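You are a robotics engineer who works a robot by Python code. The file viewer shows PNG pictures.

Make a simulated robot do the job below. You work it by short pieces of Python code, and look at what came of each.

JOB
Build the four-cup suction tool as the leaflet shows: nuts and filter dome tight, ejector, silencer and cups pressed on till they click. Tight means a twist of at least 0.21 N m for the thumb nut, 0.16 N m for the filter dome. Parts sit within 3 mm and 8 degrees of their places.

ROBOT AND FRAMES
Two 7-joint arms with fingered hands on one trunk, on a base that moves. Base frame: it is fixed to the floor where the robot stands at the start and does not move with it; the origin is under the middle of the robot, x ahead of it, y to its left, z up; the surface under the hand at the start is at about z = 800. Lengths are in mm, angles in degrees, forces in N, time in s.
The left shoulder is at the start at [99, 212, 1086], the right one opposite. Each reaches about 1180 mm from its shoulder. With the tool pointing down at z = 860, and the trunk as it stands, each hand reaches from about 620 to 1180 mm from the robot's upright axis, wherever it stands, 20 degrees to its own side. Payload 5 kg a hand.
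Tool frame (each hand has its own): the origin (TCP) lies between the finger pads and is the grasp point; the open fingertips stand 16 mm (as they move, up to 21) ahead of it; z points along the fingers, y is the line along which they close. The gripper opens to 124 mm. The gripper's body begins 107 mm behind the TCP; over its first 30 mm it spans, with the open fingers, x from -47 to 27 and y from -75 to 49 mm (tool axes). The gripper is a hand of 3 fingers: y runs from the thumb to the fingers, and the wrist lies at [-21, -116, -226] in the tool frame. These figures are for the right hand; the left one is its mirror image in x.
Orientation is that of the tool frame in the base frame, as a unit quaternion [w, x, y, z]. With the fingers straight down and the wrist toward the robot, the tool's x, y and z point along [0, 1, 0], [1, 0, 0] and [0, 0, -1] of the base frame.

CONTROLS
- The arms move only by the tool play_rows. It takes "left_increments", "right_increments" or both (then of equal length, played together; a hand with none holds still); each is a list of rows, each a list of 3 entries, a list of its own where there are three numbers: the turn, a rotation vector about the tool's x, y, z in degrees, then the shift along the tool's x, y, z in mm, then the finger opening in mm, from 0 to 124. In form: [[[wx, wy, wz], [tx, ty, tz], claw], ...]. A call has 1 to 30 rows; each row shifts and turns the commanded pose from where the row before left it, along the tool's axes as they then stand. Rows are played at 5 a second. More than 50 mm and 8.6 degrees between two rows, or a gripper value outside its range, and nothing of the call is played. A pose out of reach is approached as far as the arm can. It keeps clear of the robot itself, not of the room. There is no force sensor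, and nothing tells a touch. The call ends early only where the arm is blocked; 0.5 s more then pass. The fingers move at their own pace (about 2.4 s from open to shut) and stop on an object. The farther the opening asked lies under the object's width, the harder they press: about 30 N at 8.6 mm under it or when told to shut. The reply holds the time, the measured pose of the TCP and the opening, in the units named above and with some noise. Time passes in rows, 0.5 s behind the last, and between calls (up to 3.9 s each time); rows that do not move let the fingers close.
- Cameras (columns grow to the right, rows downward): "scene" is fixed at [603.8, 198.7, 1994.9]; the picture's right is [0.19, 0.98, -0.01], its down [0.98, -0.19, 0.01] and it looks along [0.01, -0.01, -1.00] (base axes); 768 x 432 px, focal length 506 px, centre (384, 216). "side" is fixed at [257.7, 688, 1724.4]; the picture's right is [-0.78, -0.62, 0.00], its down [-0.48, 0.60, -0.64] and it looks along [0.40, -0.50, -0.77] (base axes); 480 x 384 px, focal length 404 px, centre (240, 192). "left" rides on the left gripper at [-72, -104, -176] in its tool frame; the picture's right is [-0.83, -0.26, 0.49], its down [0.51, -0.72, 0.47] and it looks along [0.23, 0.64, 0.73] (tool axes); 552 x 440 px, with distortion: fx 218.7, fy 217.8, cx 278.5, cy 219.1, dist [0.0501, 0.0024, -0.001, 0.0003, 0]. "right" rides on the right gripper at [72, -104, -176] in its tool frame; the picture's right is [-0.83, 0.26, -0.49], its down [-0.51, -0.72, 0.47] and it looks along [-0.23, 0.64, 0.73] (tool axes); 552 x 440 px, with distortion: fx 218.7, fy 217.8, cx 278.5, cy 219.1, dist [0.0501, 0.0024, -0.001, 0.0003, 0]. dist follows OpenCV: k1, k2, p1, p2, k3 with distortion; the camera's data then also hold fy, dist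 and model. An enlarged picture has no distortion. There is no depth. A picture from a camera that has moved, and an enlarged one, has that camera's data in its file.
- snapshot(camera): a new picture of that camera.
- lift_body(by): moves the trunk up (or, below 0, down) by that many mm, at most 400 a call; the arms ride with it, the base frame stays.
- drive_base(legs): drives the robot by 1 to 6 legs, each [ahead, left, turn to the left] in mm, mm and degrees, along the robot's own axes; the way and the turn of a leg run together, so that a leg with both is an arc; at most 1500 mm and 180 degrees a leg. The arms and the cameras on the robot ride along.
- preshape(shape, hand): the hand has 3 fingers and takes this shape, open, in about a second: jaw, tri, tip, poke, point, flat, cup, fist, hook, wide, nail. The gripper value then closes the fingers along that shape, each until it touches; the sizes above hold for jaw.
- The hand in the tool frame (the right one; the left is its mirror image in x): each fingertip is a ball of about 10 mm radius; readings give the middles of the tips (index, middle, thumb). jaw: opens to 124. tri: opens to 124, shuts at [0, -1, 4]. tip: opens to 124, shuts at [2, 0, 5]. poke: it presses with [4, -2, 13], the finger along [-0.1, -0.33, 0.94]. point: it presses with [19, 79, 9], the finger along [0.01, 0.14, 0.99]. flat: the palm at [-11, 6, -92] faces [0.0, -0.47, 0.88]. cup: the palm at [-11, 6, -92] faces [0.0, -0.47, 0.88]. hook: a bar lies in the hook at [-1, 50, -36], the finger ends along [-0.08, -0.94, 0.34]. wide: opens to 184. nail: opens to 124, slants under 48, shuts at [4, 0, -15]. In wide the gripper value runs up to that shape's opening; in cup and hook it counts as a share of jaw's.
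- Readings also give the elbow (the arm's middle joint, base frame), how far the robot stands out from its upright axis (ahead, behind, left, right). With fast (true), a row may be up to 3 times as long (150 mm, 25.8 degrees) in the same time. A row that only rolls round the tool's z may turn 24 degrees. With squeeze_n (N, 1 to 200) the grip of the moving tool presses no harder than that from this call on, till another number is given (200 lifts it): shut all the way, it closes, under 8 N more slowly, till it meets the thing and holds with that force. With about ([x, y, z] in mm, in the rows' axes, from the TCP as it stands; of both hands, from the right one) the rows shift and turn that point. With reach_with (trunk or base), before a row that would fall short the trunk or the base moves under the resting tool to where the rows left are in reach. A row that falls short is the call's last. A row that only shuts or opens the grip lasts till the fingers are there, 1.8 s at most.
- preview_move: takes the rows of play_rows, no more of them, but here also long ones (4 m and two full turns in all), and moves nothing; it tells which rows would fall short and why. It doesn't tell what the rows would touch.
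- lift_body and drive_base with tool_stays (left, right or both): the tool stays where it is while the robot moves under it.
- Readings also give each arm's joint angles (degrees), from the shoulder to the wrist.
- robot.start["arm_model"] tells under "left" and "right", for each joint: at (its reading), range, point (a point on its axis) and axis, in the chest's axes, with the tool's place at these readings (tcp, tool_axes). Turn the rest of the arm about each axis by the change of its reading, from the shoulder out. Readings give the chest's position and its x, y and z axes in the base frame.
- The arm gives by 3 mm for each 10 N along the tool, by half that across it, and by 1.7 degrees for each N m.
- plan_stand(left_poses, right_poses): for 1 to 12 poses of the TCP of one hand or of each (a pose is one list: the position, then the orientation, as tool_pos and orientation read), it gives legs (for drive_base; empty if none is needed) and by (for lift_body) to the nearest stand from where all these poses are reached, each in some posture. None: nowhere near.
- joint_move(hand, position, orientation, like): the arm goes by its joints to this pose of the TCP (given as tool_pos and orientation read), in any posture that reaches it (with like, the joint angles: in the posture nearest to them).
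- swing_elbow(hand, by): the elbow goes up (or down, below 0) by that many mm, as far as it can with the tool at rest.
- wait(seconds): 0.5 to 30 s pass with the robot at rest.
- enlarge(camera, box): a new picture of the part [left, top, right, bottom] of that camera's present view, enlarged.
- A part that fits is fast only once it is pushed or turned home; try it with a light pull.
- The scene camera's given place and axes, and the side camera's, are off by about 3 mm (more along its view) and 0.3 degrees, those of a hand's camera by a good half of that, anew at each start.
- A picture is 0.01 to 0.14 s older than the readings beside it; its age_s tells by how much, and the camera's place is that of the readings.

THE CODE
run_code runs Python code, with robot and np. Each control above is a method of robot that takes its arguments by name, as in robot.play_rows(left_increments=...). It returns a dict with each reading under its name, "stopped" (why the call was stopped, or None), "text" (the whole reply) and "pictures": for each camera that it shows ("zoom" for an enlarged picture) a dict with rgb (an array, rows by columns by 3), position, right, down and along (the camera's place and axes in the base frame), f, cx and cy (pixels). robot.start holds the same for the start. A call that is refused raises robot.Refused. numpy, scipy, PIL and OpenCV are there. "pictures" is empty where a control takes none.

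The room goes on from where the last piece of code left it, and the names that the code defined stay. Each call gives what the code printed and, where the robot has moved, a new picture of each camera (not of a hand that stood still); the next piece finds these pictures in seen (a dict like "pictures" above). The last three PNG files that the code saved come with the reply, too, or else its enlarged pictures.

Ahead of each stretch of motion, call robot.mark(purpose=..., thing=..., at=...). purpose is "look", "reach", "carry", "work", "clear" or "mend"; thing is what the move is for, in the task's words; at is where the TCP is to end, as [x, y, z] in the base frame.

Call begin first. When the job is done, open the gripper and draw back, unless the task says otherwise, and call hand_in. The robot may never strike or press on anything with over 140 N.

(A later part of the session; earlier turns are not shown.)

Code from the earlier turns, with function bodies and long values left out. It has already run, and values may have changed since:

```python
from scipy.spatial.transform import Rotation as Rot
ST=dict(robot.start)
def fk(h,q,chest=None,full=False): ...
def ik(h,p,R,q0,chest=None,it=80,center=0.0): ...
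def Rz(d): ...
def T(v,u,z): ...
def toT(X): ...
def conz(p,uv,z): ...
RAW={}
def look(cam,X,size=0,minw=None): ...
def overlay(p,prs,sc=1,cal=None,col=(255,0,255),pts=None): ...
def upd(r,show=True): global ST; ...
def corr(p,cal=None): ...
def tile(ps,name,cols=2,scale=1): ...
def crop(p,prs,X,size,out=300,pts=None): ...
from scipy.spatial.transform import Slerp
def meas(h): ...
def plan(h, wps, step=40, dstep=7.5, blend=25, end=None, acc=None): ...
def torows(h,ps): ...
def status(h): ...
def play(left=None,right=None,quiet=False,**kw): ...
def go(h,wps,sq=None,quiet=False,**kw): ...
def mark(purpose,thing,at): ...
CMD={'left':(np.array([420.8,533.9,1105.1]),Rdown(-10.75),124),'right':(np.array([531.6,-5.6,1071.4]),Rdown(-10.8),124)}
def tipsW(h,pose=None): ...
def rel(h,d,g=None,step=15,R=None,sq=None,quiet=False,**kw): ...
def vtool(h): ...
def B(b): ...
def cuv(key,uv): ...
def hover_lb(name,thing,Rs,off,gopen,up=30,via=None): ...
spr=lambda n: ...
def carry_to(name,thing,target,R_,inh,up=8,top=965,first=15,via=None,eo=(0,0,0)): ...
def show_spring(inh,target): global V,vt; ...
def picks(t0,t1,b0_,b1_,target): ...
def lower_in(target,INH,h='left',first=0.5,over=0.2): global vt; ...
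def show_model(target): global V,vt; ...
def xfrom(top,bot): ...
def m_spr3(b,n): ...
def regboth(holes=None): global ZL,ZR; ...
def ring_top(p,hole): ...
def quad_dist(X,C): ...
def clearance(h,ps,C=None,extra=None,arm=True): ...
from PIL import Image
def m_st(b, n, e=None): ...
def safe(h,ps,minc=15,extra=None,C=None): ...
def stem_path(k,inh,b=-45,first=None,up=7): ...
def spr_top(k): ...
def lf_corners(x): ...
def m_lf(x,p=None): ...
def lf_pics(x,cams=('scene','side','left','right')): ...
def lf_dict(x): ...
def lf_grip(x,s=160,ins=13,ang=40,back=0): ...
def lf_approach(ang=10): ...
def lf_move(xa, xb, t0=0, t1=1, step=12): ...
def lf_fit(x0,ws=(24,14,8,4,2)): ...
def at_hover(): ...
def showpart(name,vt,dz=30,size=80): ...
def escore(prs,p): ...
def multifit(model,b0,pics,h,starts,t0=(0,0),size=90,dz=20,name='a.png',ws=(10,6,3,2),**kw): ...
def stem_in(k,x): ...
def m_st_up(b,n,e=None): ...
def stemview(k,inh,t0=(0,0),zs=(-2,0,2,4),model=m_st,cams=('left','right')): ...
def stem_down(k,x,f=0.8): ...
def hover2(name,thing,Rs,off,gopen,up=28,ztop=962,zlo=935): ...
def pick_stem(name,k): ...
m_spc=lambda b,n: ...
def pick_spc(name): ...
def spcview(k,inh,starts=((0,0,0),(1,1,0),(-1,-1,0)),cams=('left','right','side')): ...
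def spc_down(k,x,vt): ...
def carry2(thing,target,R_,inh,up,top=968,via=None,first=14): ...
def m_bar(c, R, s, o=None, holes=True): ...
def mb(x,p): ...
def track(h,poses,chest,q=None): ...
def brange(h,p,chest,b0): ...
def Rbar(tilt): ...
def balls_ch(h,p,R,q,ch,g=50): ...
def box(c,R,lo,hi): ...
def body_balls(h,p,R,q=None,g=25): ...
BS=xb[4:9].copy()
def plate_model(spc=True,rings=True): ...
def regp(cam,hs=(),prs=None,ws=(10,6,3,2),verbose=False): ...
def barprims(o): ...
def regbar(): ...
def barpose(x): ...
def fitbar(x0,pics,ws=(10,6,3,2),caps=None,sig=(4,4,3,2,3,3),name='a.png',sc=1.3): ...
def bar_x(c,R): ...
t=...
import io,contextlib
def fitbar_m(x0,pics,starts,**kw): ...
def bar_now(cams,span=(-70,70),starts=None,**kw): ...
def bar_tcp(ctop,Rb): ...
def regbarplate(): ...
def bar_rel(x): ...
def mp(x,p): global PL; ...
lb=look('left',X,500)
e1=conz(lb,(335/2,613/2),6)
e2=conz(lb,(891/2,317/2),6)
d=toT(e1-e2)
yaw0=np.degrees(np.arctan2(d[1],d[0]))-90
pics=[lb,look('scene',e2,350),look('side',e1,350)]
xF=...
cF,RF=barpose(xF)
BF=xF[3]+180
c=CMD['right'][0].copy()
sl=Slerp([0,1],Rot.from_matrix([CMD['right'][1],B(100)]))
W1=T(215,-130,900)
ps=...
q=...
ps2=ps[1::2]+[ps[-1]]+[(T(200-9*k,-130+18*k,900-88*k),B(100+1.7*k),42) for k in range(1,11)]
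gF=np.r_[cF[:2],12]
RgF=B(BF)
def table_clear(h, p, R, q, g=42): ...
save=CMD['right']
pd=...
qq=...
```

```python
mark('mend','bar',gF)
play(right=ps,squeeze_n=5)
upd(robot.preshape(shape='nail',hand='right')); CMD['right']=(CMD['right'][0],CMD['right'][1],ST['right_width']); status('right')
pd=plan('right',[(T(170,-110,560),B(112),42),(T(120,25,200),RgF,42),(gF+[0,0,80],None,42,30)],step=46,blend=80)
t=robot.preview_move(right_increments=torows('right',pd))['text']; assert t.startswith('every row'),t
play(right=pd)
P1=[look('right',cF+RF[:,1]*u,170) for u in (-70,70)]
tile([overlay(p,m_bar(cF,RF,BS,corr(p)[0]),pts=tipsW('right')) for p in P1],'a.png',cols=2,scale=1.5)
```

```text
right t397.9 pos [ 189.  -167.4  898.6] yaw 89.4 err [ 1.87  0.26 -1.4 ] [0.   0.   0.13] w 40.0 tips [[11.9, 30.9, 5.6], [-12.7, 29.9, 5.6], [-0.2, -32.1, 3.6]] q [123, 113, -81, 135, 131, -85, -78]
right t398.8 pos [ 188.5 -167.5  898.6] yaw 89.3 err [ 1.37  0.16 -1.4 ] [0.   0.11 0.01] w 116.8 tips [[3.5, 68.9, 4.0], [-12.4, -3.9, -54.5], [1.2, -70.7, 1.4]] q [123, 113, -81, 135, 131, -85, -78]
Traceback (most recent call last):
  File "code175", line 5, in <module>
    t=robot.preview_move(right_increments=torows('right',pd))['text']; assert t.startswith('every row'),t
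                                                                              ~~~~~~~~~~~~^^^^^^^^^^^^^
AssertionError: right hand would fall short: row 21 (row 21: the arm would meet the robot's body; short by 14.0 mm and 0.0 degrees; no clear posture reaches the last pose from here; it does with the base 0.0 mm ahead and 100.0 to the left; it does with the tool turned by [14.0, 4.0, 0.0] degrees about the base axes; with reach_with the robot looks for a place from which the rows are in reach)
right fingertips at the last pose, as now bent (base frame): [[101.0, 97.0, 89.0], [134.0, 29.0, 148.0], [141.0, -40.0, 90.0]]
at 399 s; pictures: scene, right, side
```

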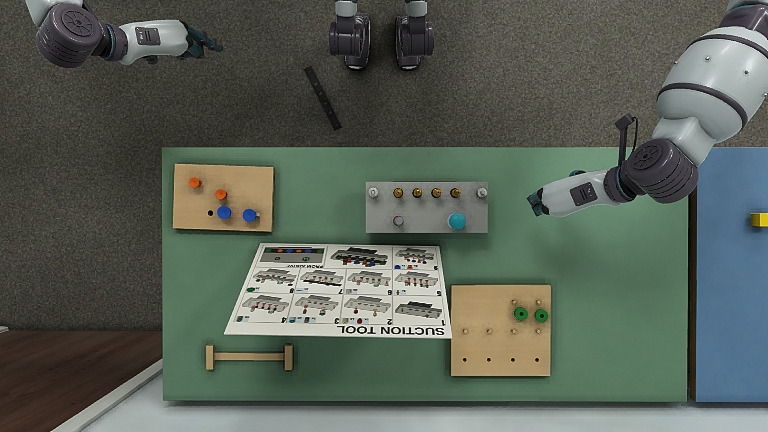

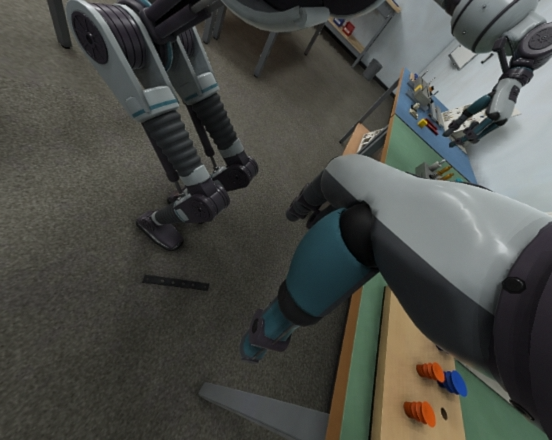

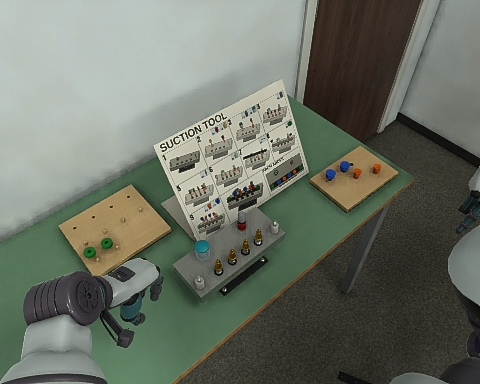

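```python
RAW.clear()
pr=robot.enlarge(camera='right',box=[0,0,360,287])['pictures']['zoom']; pr['cam']='right'
Image.fromarray(np.asarray(pr['rgb']).astype(np.uint8)).resize((1104,880)).save('a.png')
grid=[('l',T(v,-400,0),T(v,1200,0)) for v in range(-1000,401,200)]+[('l',T(-1000,u,0),T(400,u,0)) for u in range(-400,1201,200)]
Image.fromarray(overlay(pr,grid,sc=2,pts=[T(0,0,0),T(-109,291,0)])).save('b.png')
Image.fromarray(np.asarray(look('scene',T(40,170,200),500)['rgb']).astype(np.uint8)).save('c.png')
```

```text
at 403 s; pictures: a.png, b.png, c.png
```

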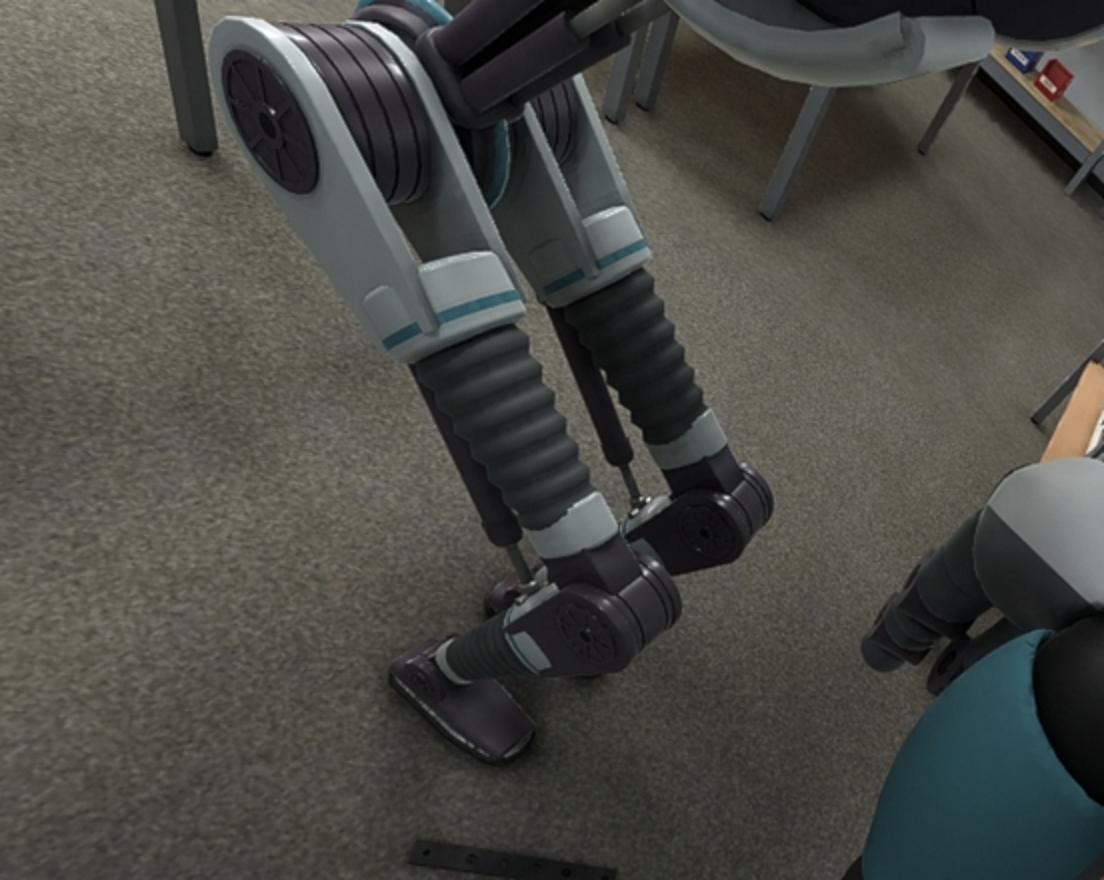

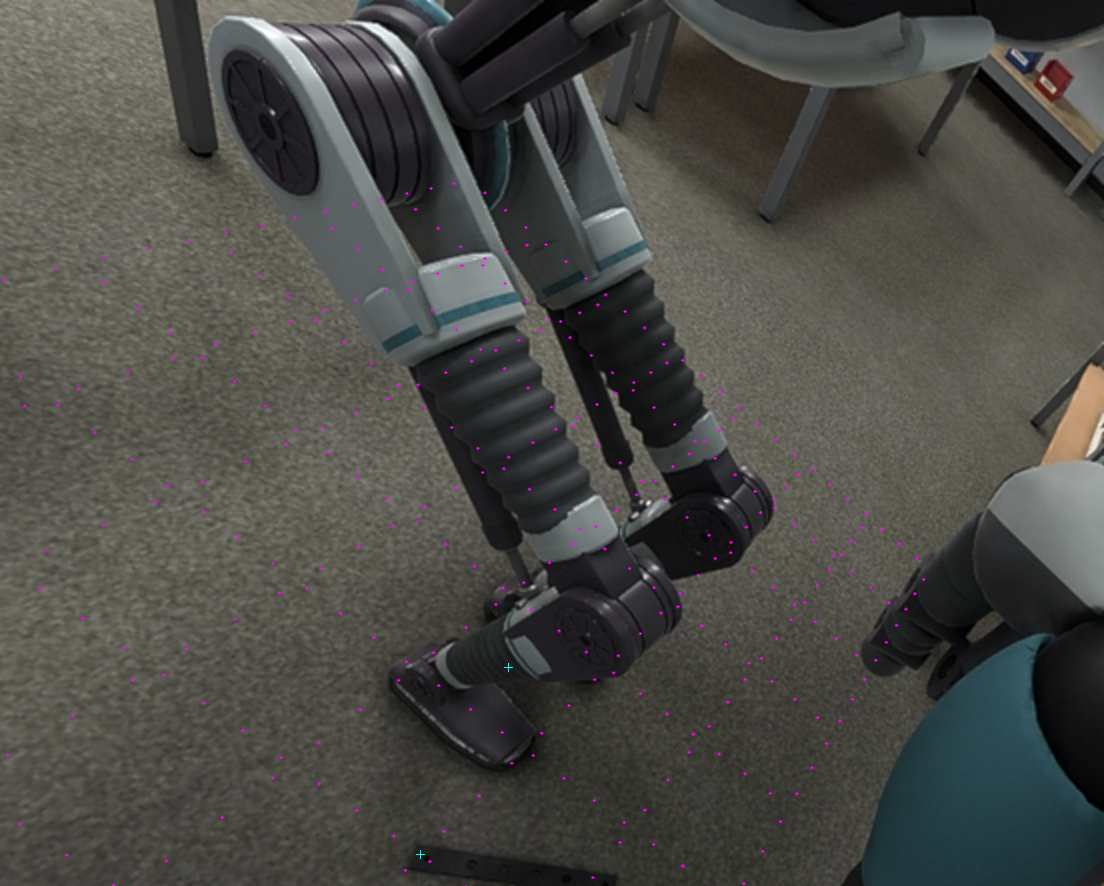

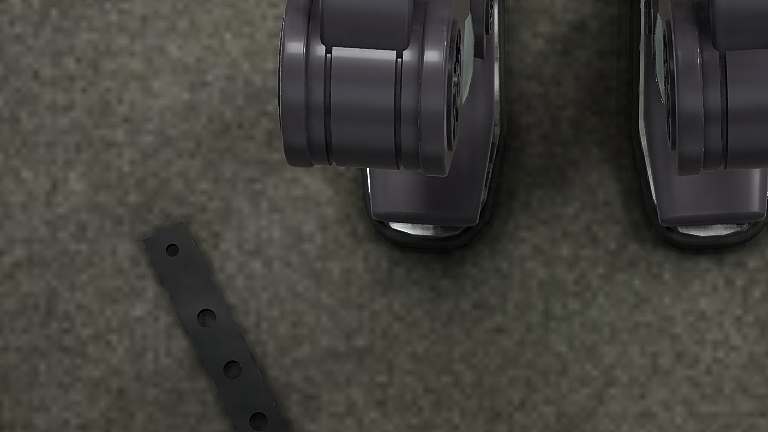

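```python
a=[robot.enlarge(camera='right',box=[100,200,260,328])['pictures']['zoom'] for _ in range(3)]
print([np.round(p['position'],2) for p in a],[np.round(p['along'],4) for p in a])
pd=plan('right',[(T(175,-115,560),B(112),42),(T(135,-5,250),RgF,42)],step=46,blend=80)
t=robot.preview_move(right_increments=torows('right',pd))['text']; assert t.startswith('every row'),t
play(right=pd)
p2=plan('right',[(gF+[0,0,80],None,42,30),(gF-[0,0,8],None,42,30)],blend=40)
print(robot.preview_move(right_increments=torows('right',p2))['text']); print(toT(np.array(ST['right_elbow'])),ST['chest position'])
```

```text
[array([ 113.8, -270.4, 1076.4]), array([ 113.8, -270.3, 1076.4]), array([ 113.8, -270.4, 1076.4])] [array([ 0.24,  0.64, -0.73]), array([ 0.24,  0.64, -0.73]), array([ 0.24,  0.64, -0.73])]
right t409.6 pos [133.2 -32.  248.3] yaw 105.9 err [ 1.48 -2.02 -1.7 ] [-0.02  0.11 -0.24] w 42.2 tips [[4.9, 30.9, -15.6], [-12.8, -4.8, -57.2], [3.2, -31.7, -16.3]] q [79, 57, -122, 96, 116, -19, -116]
right hand would fall short: row 8, 9, 10 (row 8: the arm would meet the robot's body; short by 21.0 mm and 0.0 degrees; no clear posture reaches the last pose from here; it does with the base 71.0 mm ahead and 71.0 to the left and the trunk moved by -150.0; with reach_with the robot looks for a place from which the rows are in reach)
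right fingertips at the last pose, as now bent (base frame): [[108.0, 58.0, 19.0], [134.0, 28.0, 61.0], [126.0, -2.0, 20.0]]
[ 170.32 -313.22  859.9 ] [29.3, 288.3, 1096.5]
at 410 s; pictures: scene, right, side, 1591_zoom.png, 1592_zoom.png, 1593_zoom.png
```

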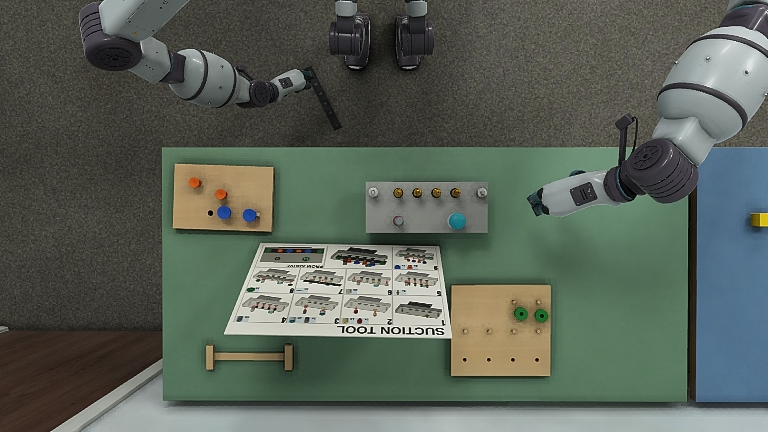

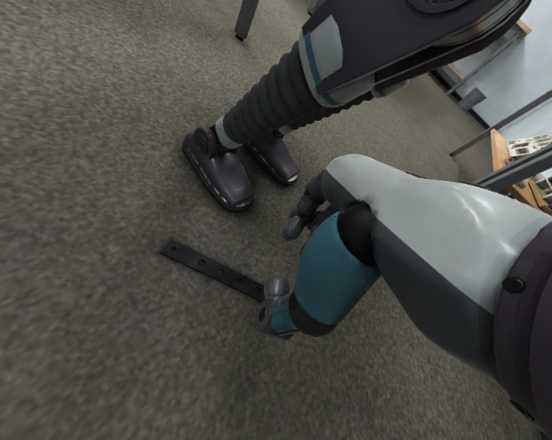

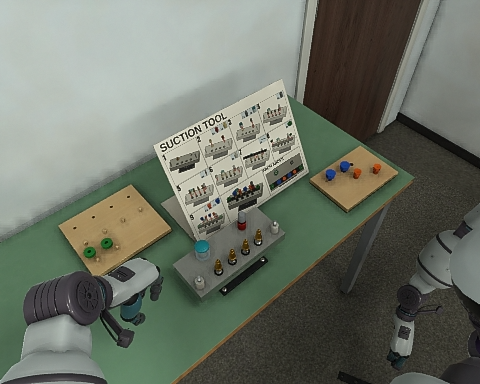

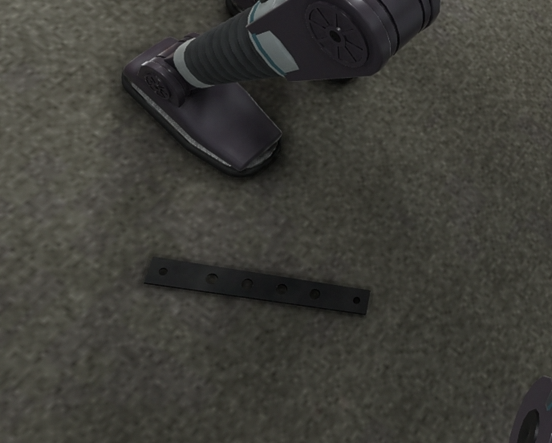

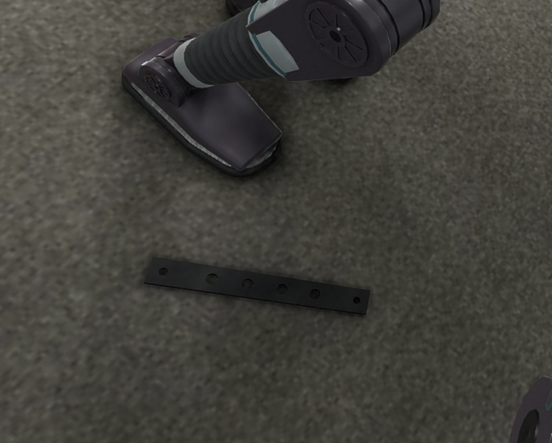

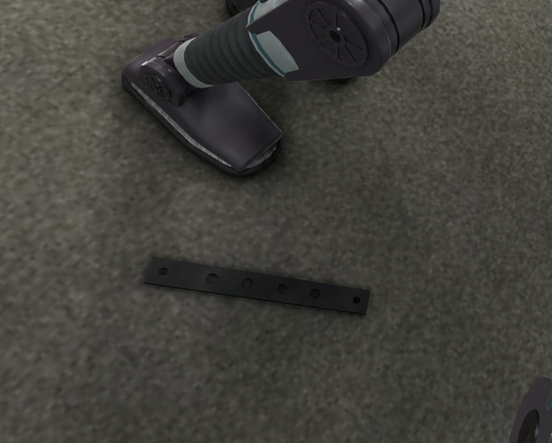

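```python
def pose7(p,R): return [float(a) for a in np.r_[p,np.roll(Rot.from_matrix(R).as_quat(),1)]]
print(robot.plan_stand(right_poses=[pose7(np.r_[cF[:2],z],RgF) for z in (-14,40,120)])['text'])
# emulate a step of the base by shifting the target the other way
for dv,du in ((0,60),(0,100),(-60,0),(-60,60),(-100,0),(-80,80)):
    d=-T(dv,du,0); p2=plan('right',[(gF+d+[0,0,80],None,42,40),(gF+d-[0,0,28],None,42,40)],blend=40)
    print((dv,du),robot.preview_move(right_increments=torows('right',p2))['text'][:130].replace('\n',' '))
NOC=[(np.array([0,0,5000.]),np.array([0,0,5001.]),1)]
P2=[look('right',cF+RF[:,1]*u,170) for u in (-70,70)]+[look('scene',cF,330),lb]
x=fitbar(xF,P2,sig=(6,6,6,2,.1,.1),ws=(12,8,4,2)); print(toT(x[:3]),x[3:])
```

```text
legs: [[-75.0, 0.0, 0.0]]
by: -200.0
(0, 60) every row is in reach right fingertips at the last pose, as now bent (base frame): [[97.0, -1.0, -1.0], [123.0, -31.0, 41.0], [115
(0, 100) every row is in reach right fingertips at the last pose, as now bent (base frame): [[89.0, -40.0, -1.0], [116.0, -70.0, 41.0], [10
(-60, 0) every row is in reach right fingertips at the last pose, as now bent (base frame): [[167.0, 47.0, -1.0], [193.0, 17.0, 41.0], [185
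(-60, 60) right hand would fall short: row 9 (row 9: the arm is stretched; short by 6.0 mm and 0.0 degrees; the last pose is in reach with t
(-100, 0) right hand would fall short: row 9 (row 9: the arm is stretched; short by 9.0 mm and 0.0 degrees; the last pose is in reach with t
(-80, 80) right hand would fall short: row 8, 9 (row 8: the arm is stretched; short by 4.0 mm and 0.0 degrees; the last pose is in reach wit
  fit: right n137 med0.31 right n87 med0.38 scene n407 med1.38 left n476 med0.22
[111.79  53.47   4.5 ] [-63.22  -0.04   0.01]
at 410 s; pictures: scene, side, a.png
```

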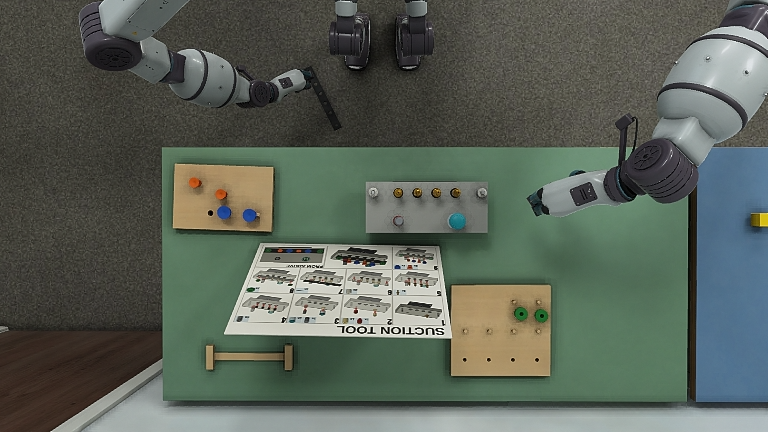

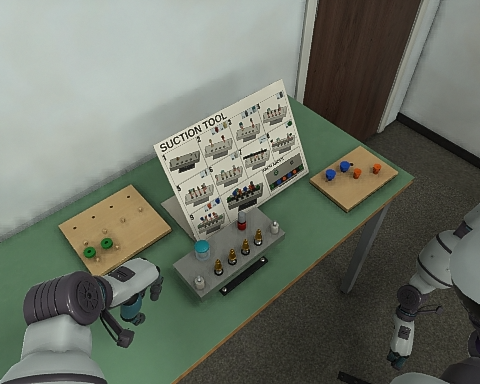

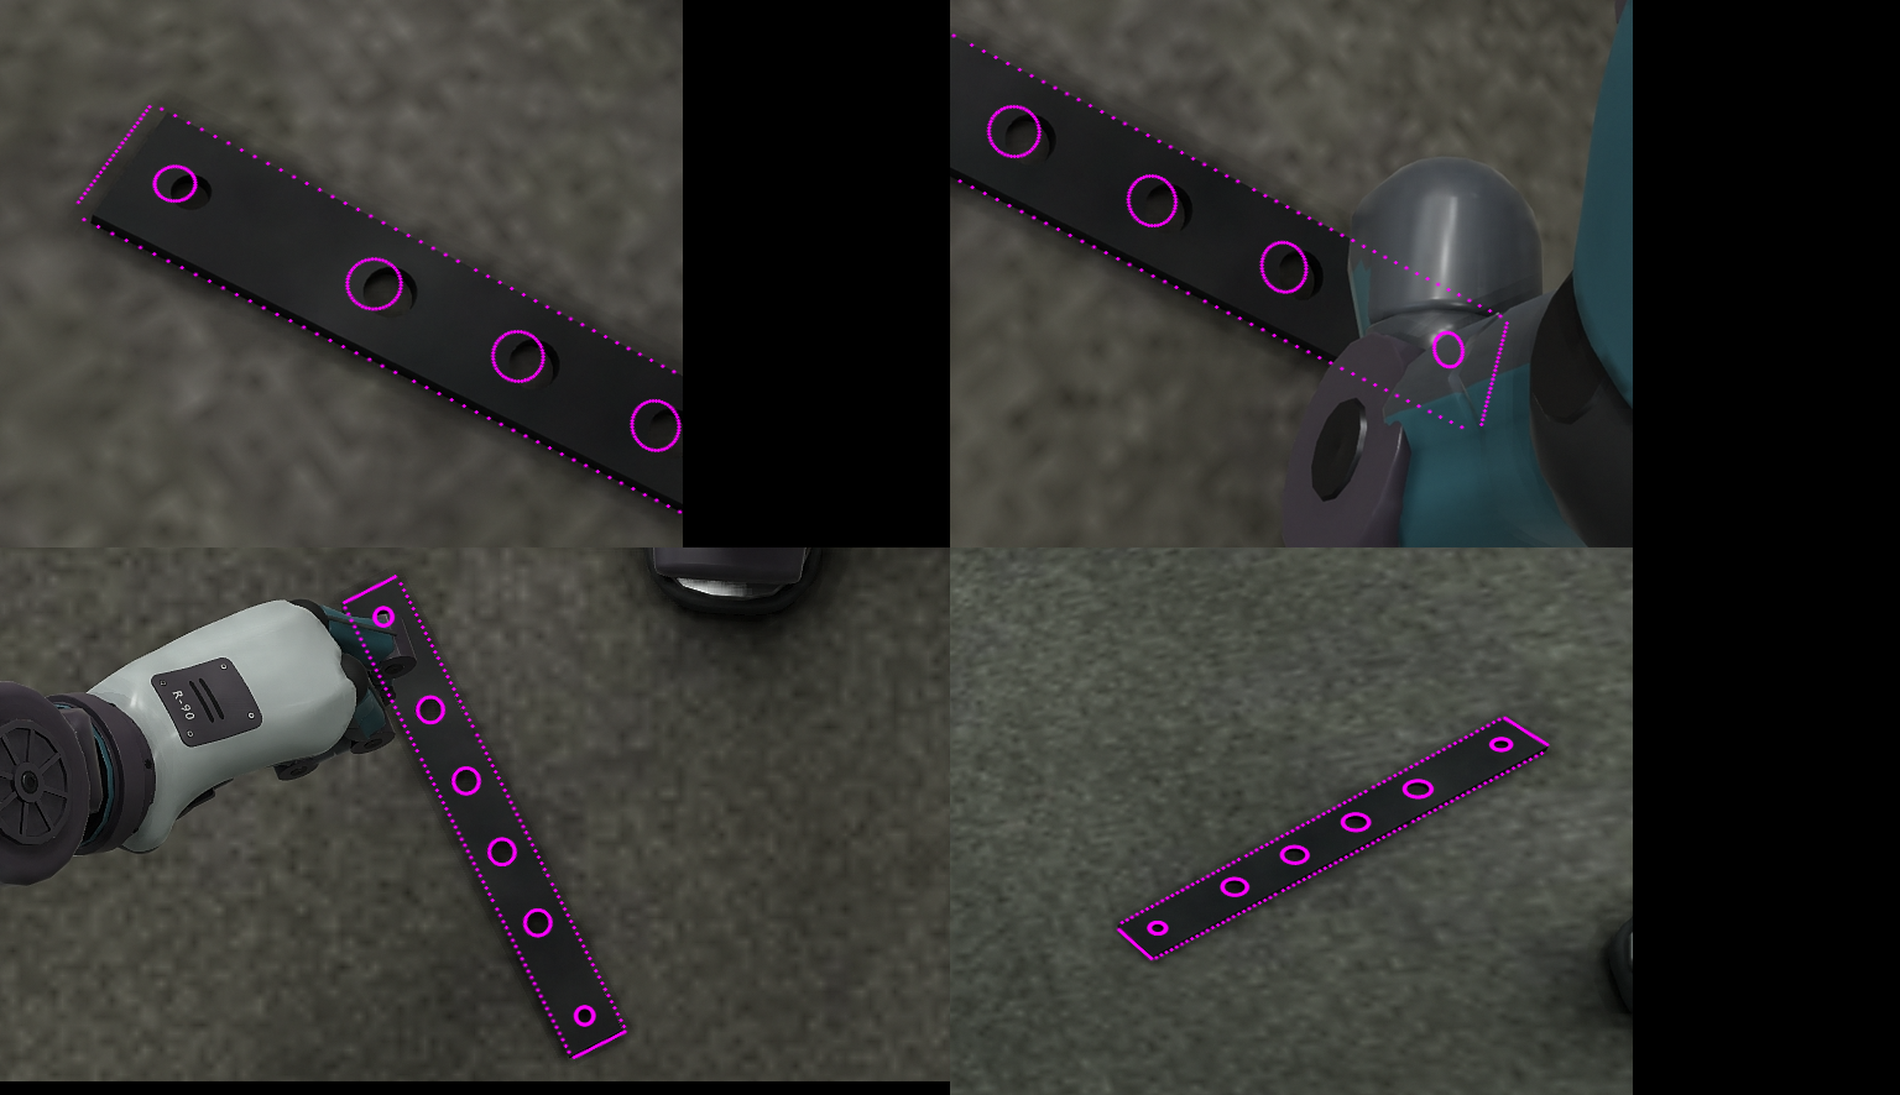

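```python
mark('mend','bar',np.r_[cF[:2],0])
b0_=np.array(ST['robot x, y, heading']); m0={h:meas(h)[0] for h in ('left','right')}
upd(robot.drive_base(legs=[[0,70,0]])); b1_=np.array(ST['robot x, y, heading']); print(b0_,b1_)
def ride(b0_,b1_):
    Q=Rz(b1_[2]-b0_[2])
    for h in CMD:
        p,R,g=CMD[h]; CMD[h]=(np.r_[b1_[:2],0]+Q@(p-np.r_[b0_[:2],0]),Q@R,g); status(h)
ride(b0_,b1_)
def floorfit(x0,starts=((0,0,0,0,0,0),)):
    c,R=barpose(x0); P=[look('right',c+R[:,1]*u,170) for u in (-70,70)]
    x=fitbar_m(x0,P,[np.array(s,float) for s in starts],ws=(16,10,6,3,2),sig=(6,6,6,2,.5,.5)); print(toT(x[:3]),x[3:]); return x
xF=floorfit(x,[np.r_[RF[:,1]*s,0,0,0] for s in (-4,0,4)])
```

```text
[-54.4 304.5 -10.5] [-38.7 368.9 -10.8]
left t411.2 pos [642.3 598.7 936.8] yaw -75.5 err [-4.37  5.56 -1.2 ] [-0.14  0.21  0.48] w 28.4 tips [[-0.9, 26.4, 5.3], [12.7, -4.5, -57.2], [-0.3, -26.3, 3.0]] q [-21, 101, 64, 113, 119, -62, -36]
right t411.2 pos [144.8  35.5 250.4] yaw 105.9 err [-0.87  2.05  0.4 ] [-0.15  0.21  0.06] w 42.2 tips [[4.9, 30.9, -15.6], [-12.8, -4.8, -57.2], [3.2, -31.7, -16.3]] q [79, 57, -122, 96, 116, -19, -116]
  scores [413, 413, 179]
[116.01  53.05   7.17] [-63.17   0.04   0.08]
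at 411 s; pictures: scene, right, left, side, a.png
```

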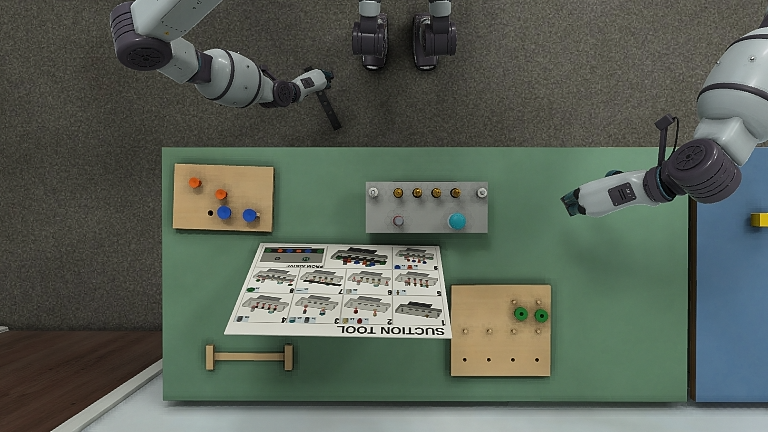

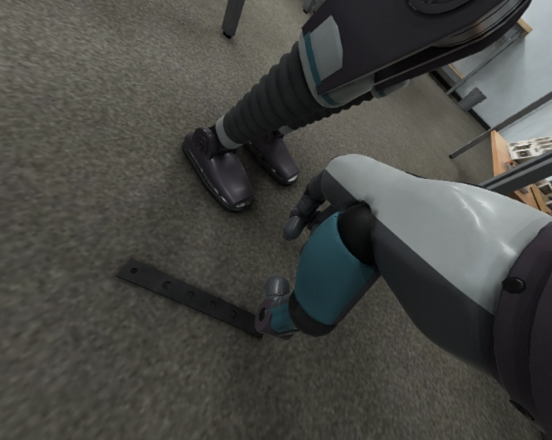

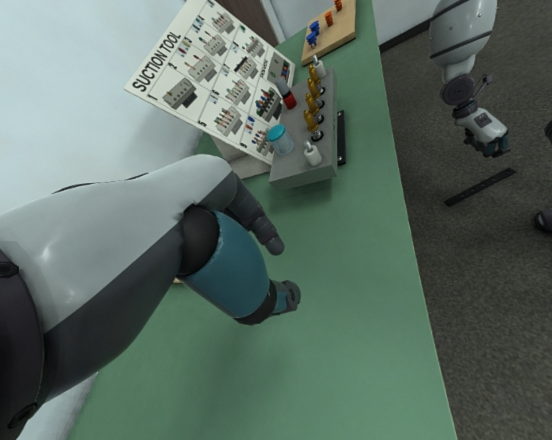

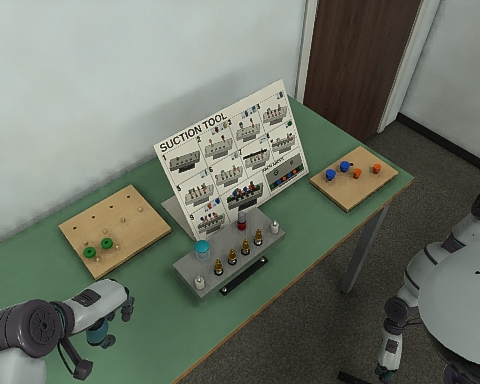

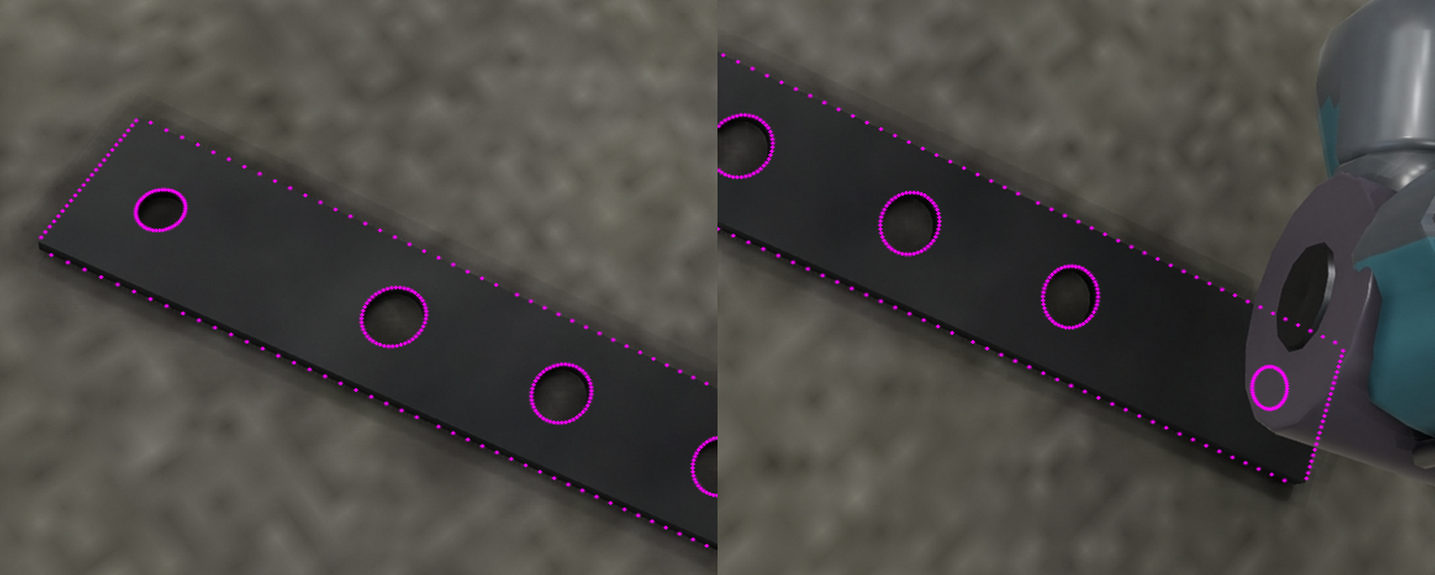

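```python
cF,RF=barpose(xF); RgF=B(xF[3]+180); vt=vtool('right'); CMD['right']=(vt[0],CMD['right'][1],42)
PC=np.array([4.0,-0.4,0]); gF=np.r_[cF[:2],14]-RgF@PC
p2=plan('right',[(gF+[0,0,30],RgF,42),(gF,None,42,10)],blend=20)
t=robot.preview_move(right_increments=torows('right',p2+[(gF-[0,0,26],RgF,42)]))['text']; assert t.startswith('every row'),t
play(right=p2)
def in_tool(x):
    vt=vtool('right'); c,R=barpose(x); print('bar top centre in tool',vt[1].T@(c-vt[0]),'rot',np.degrees(Rot.from_matrix(vt[1].T@R@np.array([[0,-1,0],[-1,0,0],[0,0,-1.]]).T).as_rotvec()),'vt-cmd',vt[0]-CMD['right'][0]); return vt[1].T@(c-vt[0])
xF=floorfit(xF,[np.r_[RF[:,1]*s,0,0,0] for s in (-3,0,3)]); it=in_tool(xF)
tp_=tipsW('right',vtool('right')); X=(tp_[0]+tp_[2])/2
tile([crop(look(c,X,110),None,X,110,620,pts=tp_) for c in ('right','left','scene')],'b.png',cols=3)
```

```text
right t413.7 pos [126.5  32.9  13.3] yaw 106.4 err [-1.07  0.82 -0.7 ] [-0.02  0.11  0.31] w 42.2 tips [[4.9, 30.9, -15.6], [-12.8, -4.8, -57.2], [3.2, -31.7, -16.3]] q [50, 31, -91, 40, 133, -38, -153]
  scores [329, 329, 329]
[115.44  53.81   6.44] [-63.23   0.07   0.08]
bar top centre in tool [ 4.68 -0.06  6.99] rot [-0.08 -0.21  0.38] vt-cmd [ 0.34  0.75 -0.59]
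at 414 s; pictures: scene, right, side, a.png, b.png
```

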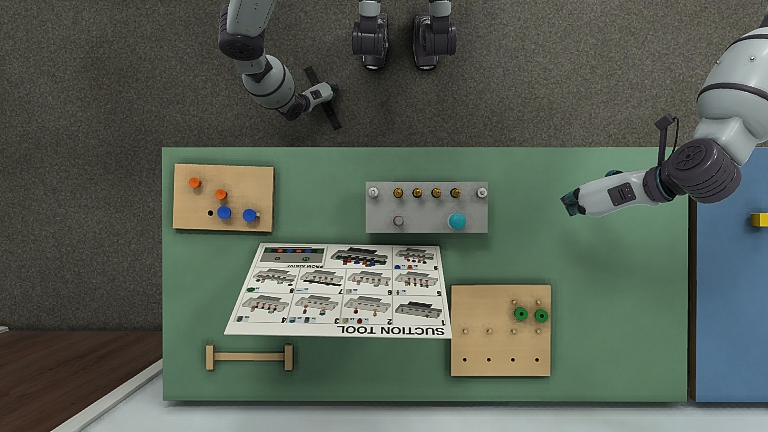

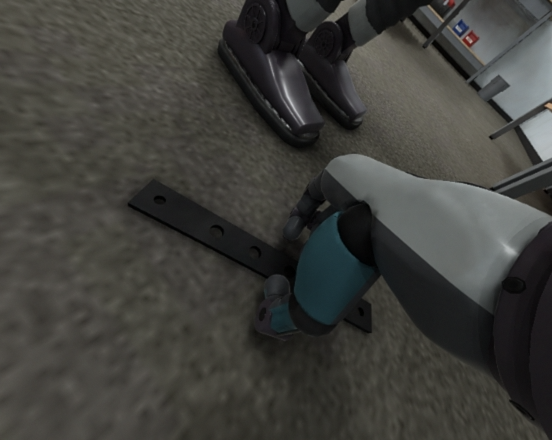

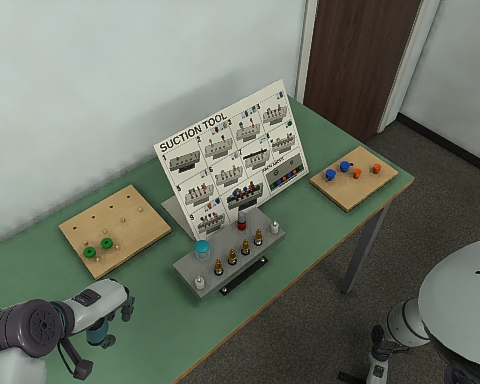

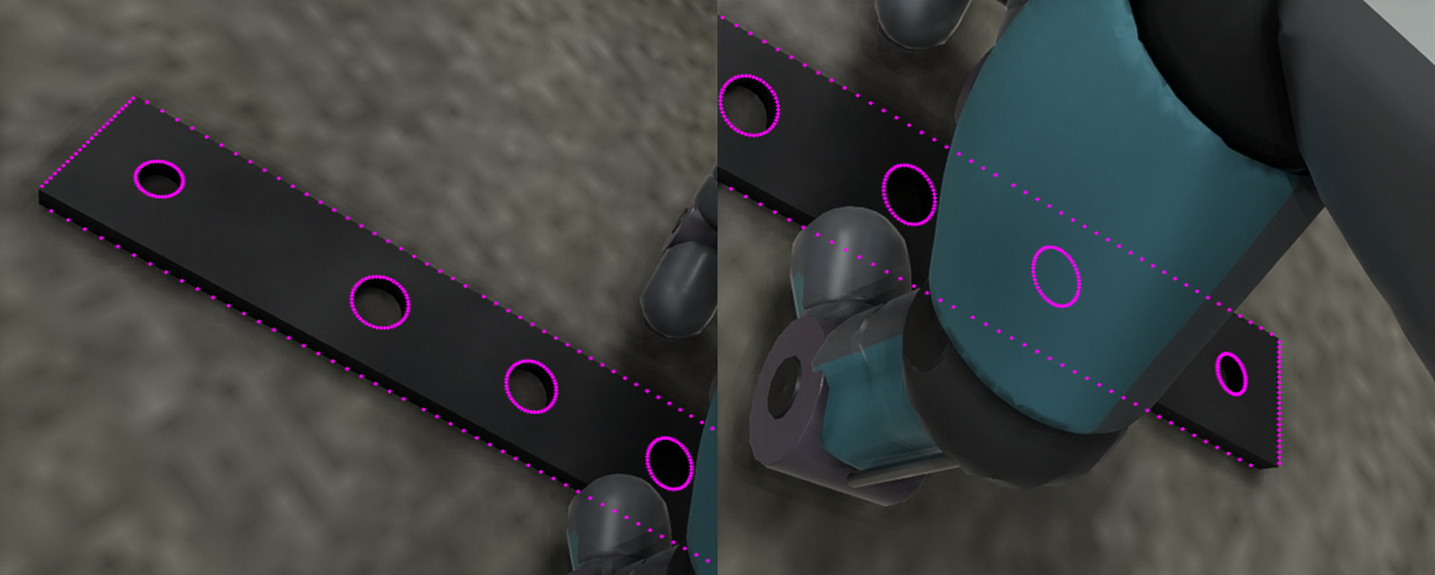

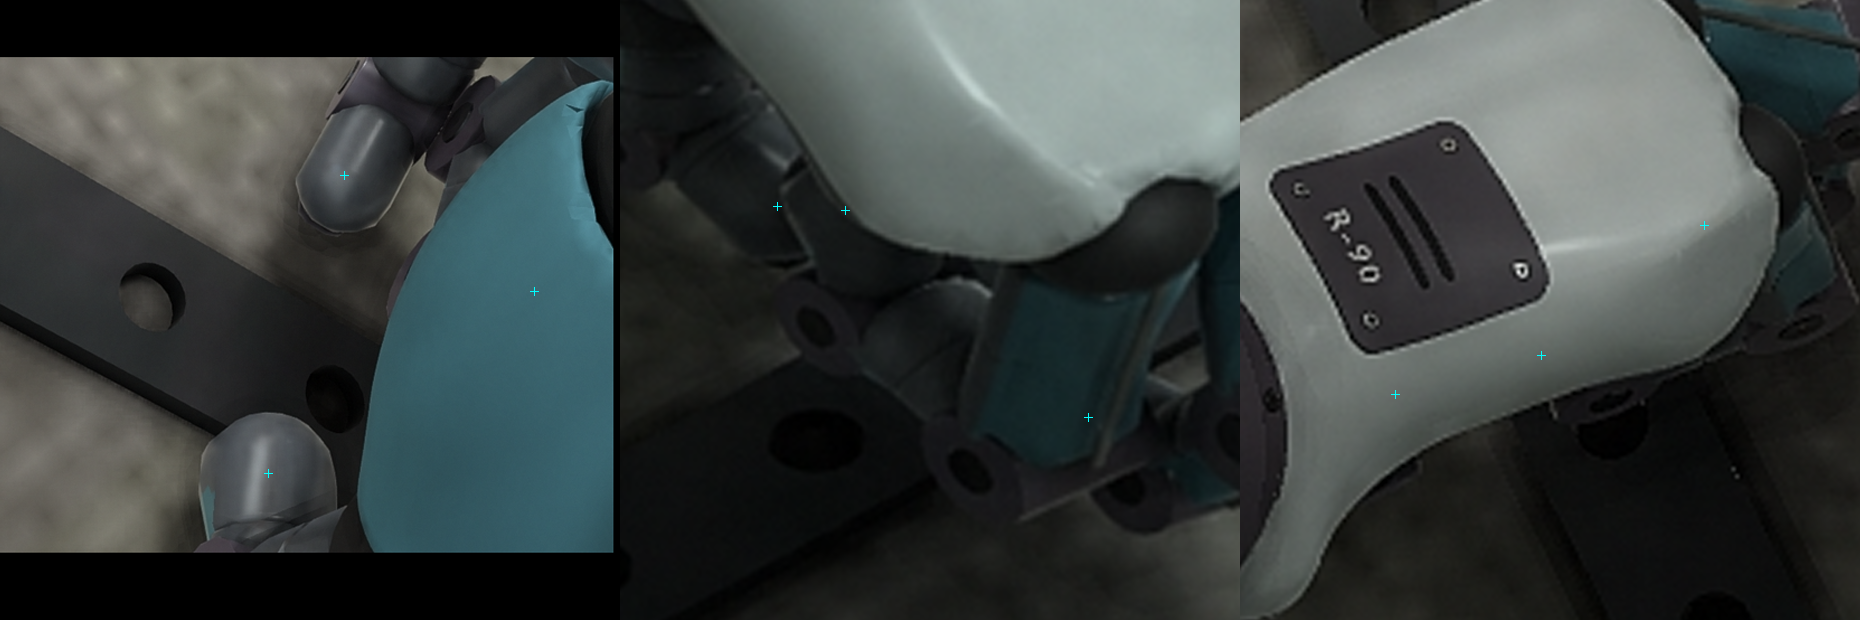

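```python
R_=Rz(-0.35)@CMD['right'][1]
go('right',[(CMD['right'][0]+RgF@np.array([0.6,0.3,0])+[0,0,-14],R_,None,4)])
xF=floorfit(xF); it=in_tool(xF)
for k in range(4):
    rel('right',[0,0,-2],step=2); xF=floorfit(xF); it2=in_tool(xF); print('dz',it2[2]-it[2]); 
    stop=it2[2]-it[2]>-1.0; it=it2
    if stop: break
tp_=tipsW('right',vtool('right')); X=(tp_[0]+tp_[2])/2
tile([crop(look(c,X,110),None,X,110,620,pts=tp_) for c in ('right','left')],'b.png',cols=3)
```

```text
right t414.9 pos [126.5  33.4  -0.8] yaw 105.9 err [-0.41  1.2  -0.8 ] [0.1  0.13 0.1 ] w 42.2 tips [[4.9, 30.9, -15.6], [-12.8, -4.8, -57.2], [3.2, -31.7, -16.3]] q [49, 28, -88, 34, 134, -40, -157]
  scores [307]
[114.48  53.22   6.07] [-63.33   0.09   0.08]
bar top centre in tool [ 4.93 -1.1  -7.43] rot [-0.04 -0.21 -0.11] vt-cmd [-0.12  1.24 -1.38]
right t416.1 pos [126.9  33.2  -4.1] yaw 105.9 err [-0.01  1.   -2.1 ] [-0.02  0.11  0.1 ] w 42.2 tips [[4.9, 30.9, -15.6], [-12.8, -4.8, -57.2], [3.2, -31.7, -16.3]] q [49, 27, -88, 32, 134, -41, -157]
  scores [308]
[115.13  53.1    6.87] [-63.32   0.13   0.11]
bar top centre in tool [ 4.82 -1.06 -9.91] rot [-0.11 -0.24 -0.1 ] vt-cmd [ 0.4   0.93 -1.05]
dz -2.472831083515927
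right t416.8 pos [127.7  34.3  -5.6] yaw 105.9 err [ 0.79  2.1  -1.6 ] [0.1  0.13 0.1 ] w 42.5 tips [[4.9, 30.9, -15.6], [-12.8, -4.8, -57.2], [3.2, -31.7, -16.3]] q [49, 27, -88, 32, 134, -41, -158]
  scores [308]
[115.53  53.5    8.03] [-63.28   0.08   0.11]
bar top centre in tool [  4.97  -1.33 -10.66] rot [-0.1  -0.3  -0.07] vt-cmd [0.92 1.56 1.36]
dz -0.7524009514097862
at 417 s; pictures: scene, right, side, a.png, b.png
```

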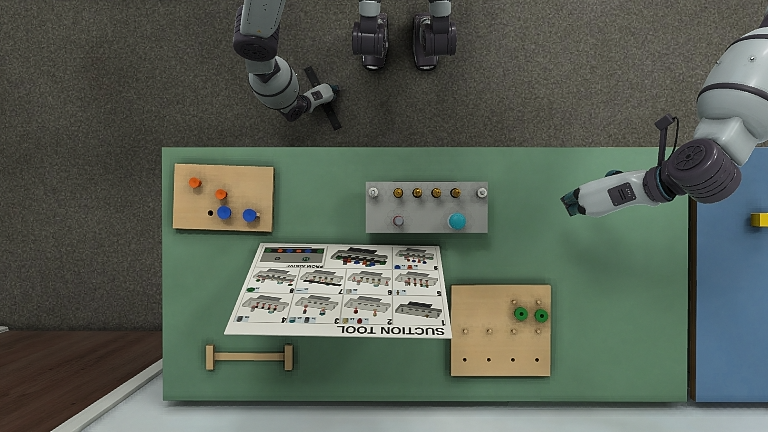

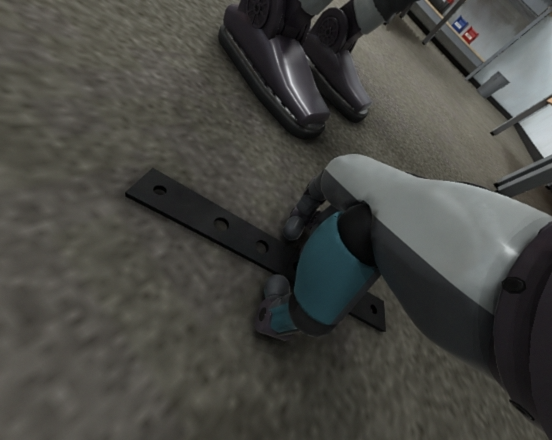

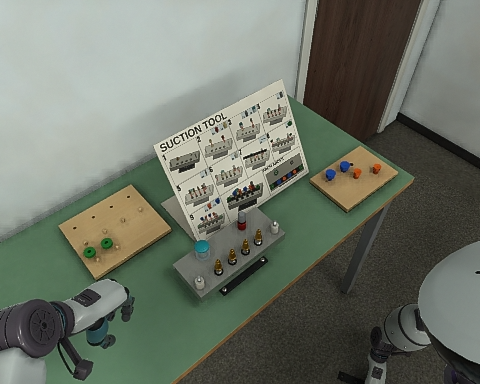

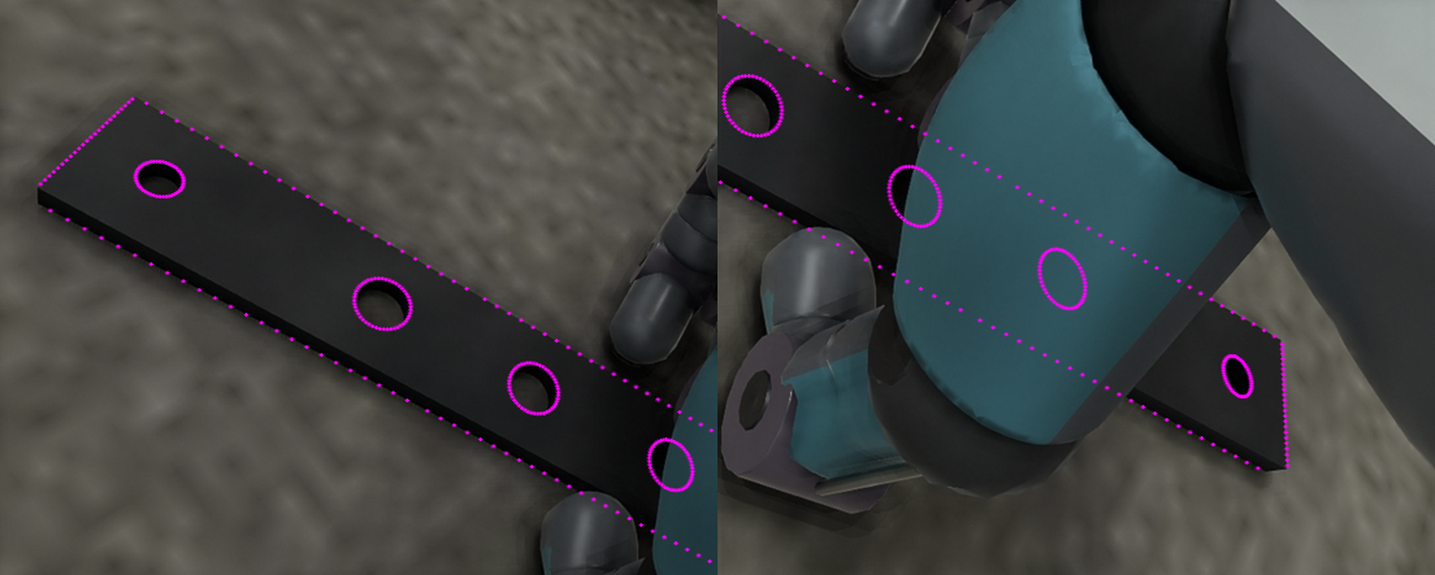

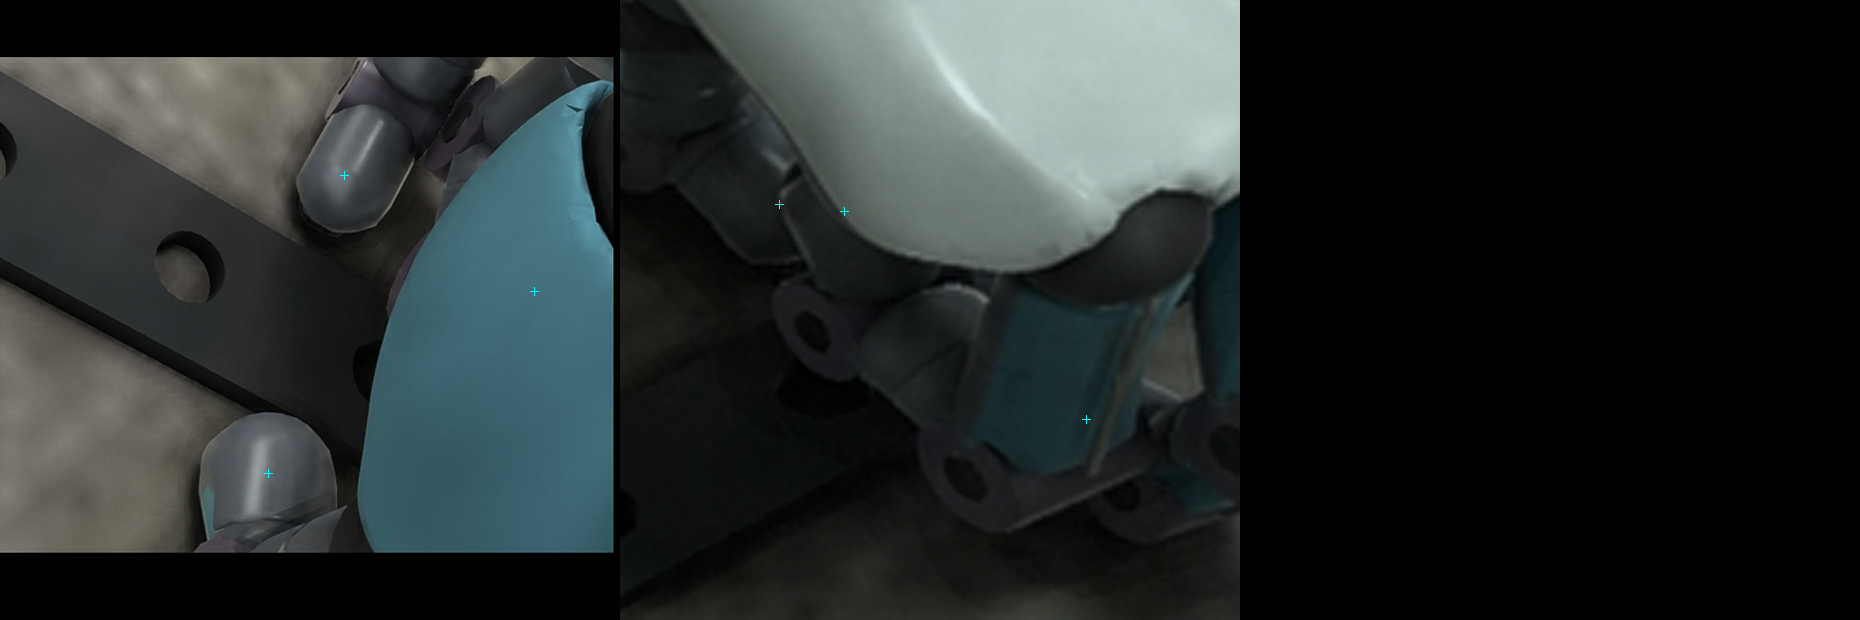

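```python
def fingershot():
    p=robot.enlarge(camera='right',box=[245,205,337,278])['pictures']['zoom']; q=robot.enlarge(camera='right',box=[235,265,327,338])['pictures']['zoom']; return [np.asarray(a['rgb']).astype(np.uint8) for a in (p,q)]
f0=fingershot()
rel('right',[0,0,-1.6],step=1.6); xF=floorfit(xF); it2=in_tool(xF); print('dz',it2[2]-it[2]); it=it2
f1=fingershot()
tile(f0+[np.clip(np.abs(a.astype(int)-b)*6,0,255) for a,b in zip(f0,f1)],'b.png',cols=2)
```

```text
right t417.3 pos [127.1  34.1  -5.4] yaw 105.9 err [0.19 1.9  0.2 ] [0.2  0.26 0.1 ] w 42.5 tips [[3.4, 30.2, -14.9], [-12.8, -4.8, -57.2], [3.2, -31.7, -16.3]] q [49, 26, -87, 31, 134, -42, -158]
  scores [292]
[115.19  51.97   6.65] [-63.3    0.03   0.11]
bar top centre in tool [  5.04  -1.9  -11.4 ] rot [ 0.06 -0.33 -0.12] vt-cmd [0.18 0.7  0.83]
dz -0.7373456083306245
at 417 s; pictures: scene, side, a.png, b.png
```

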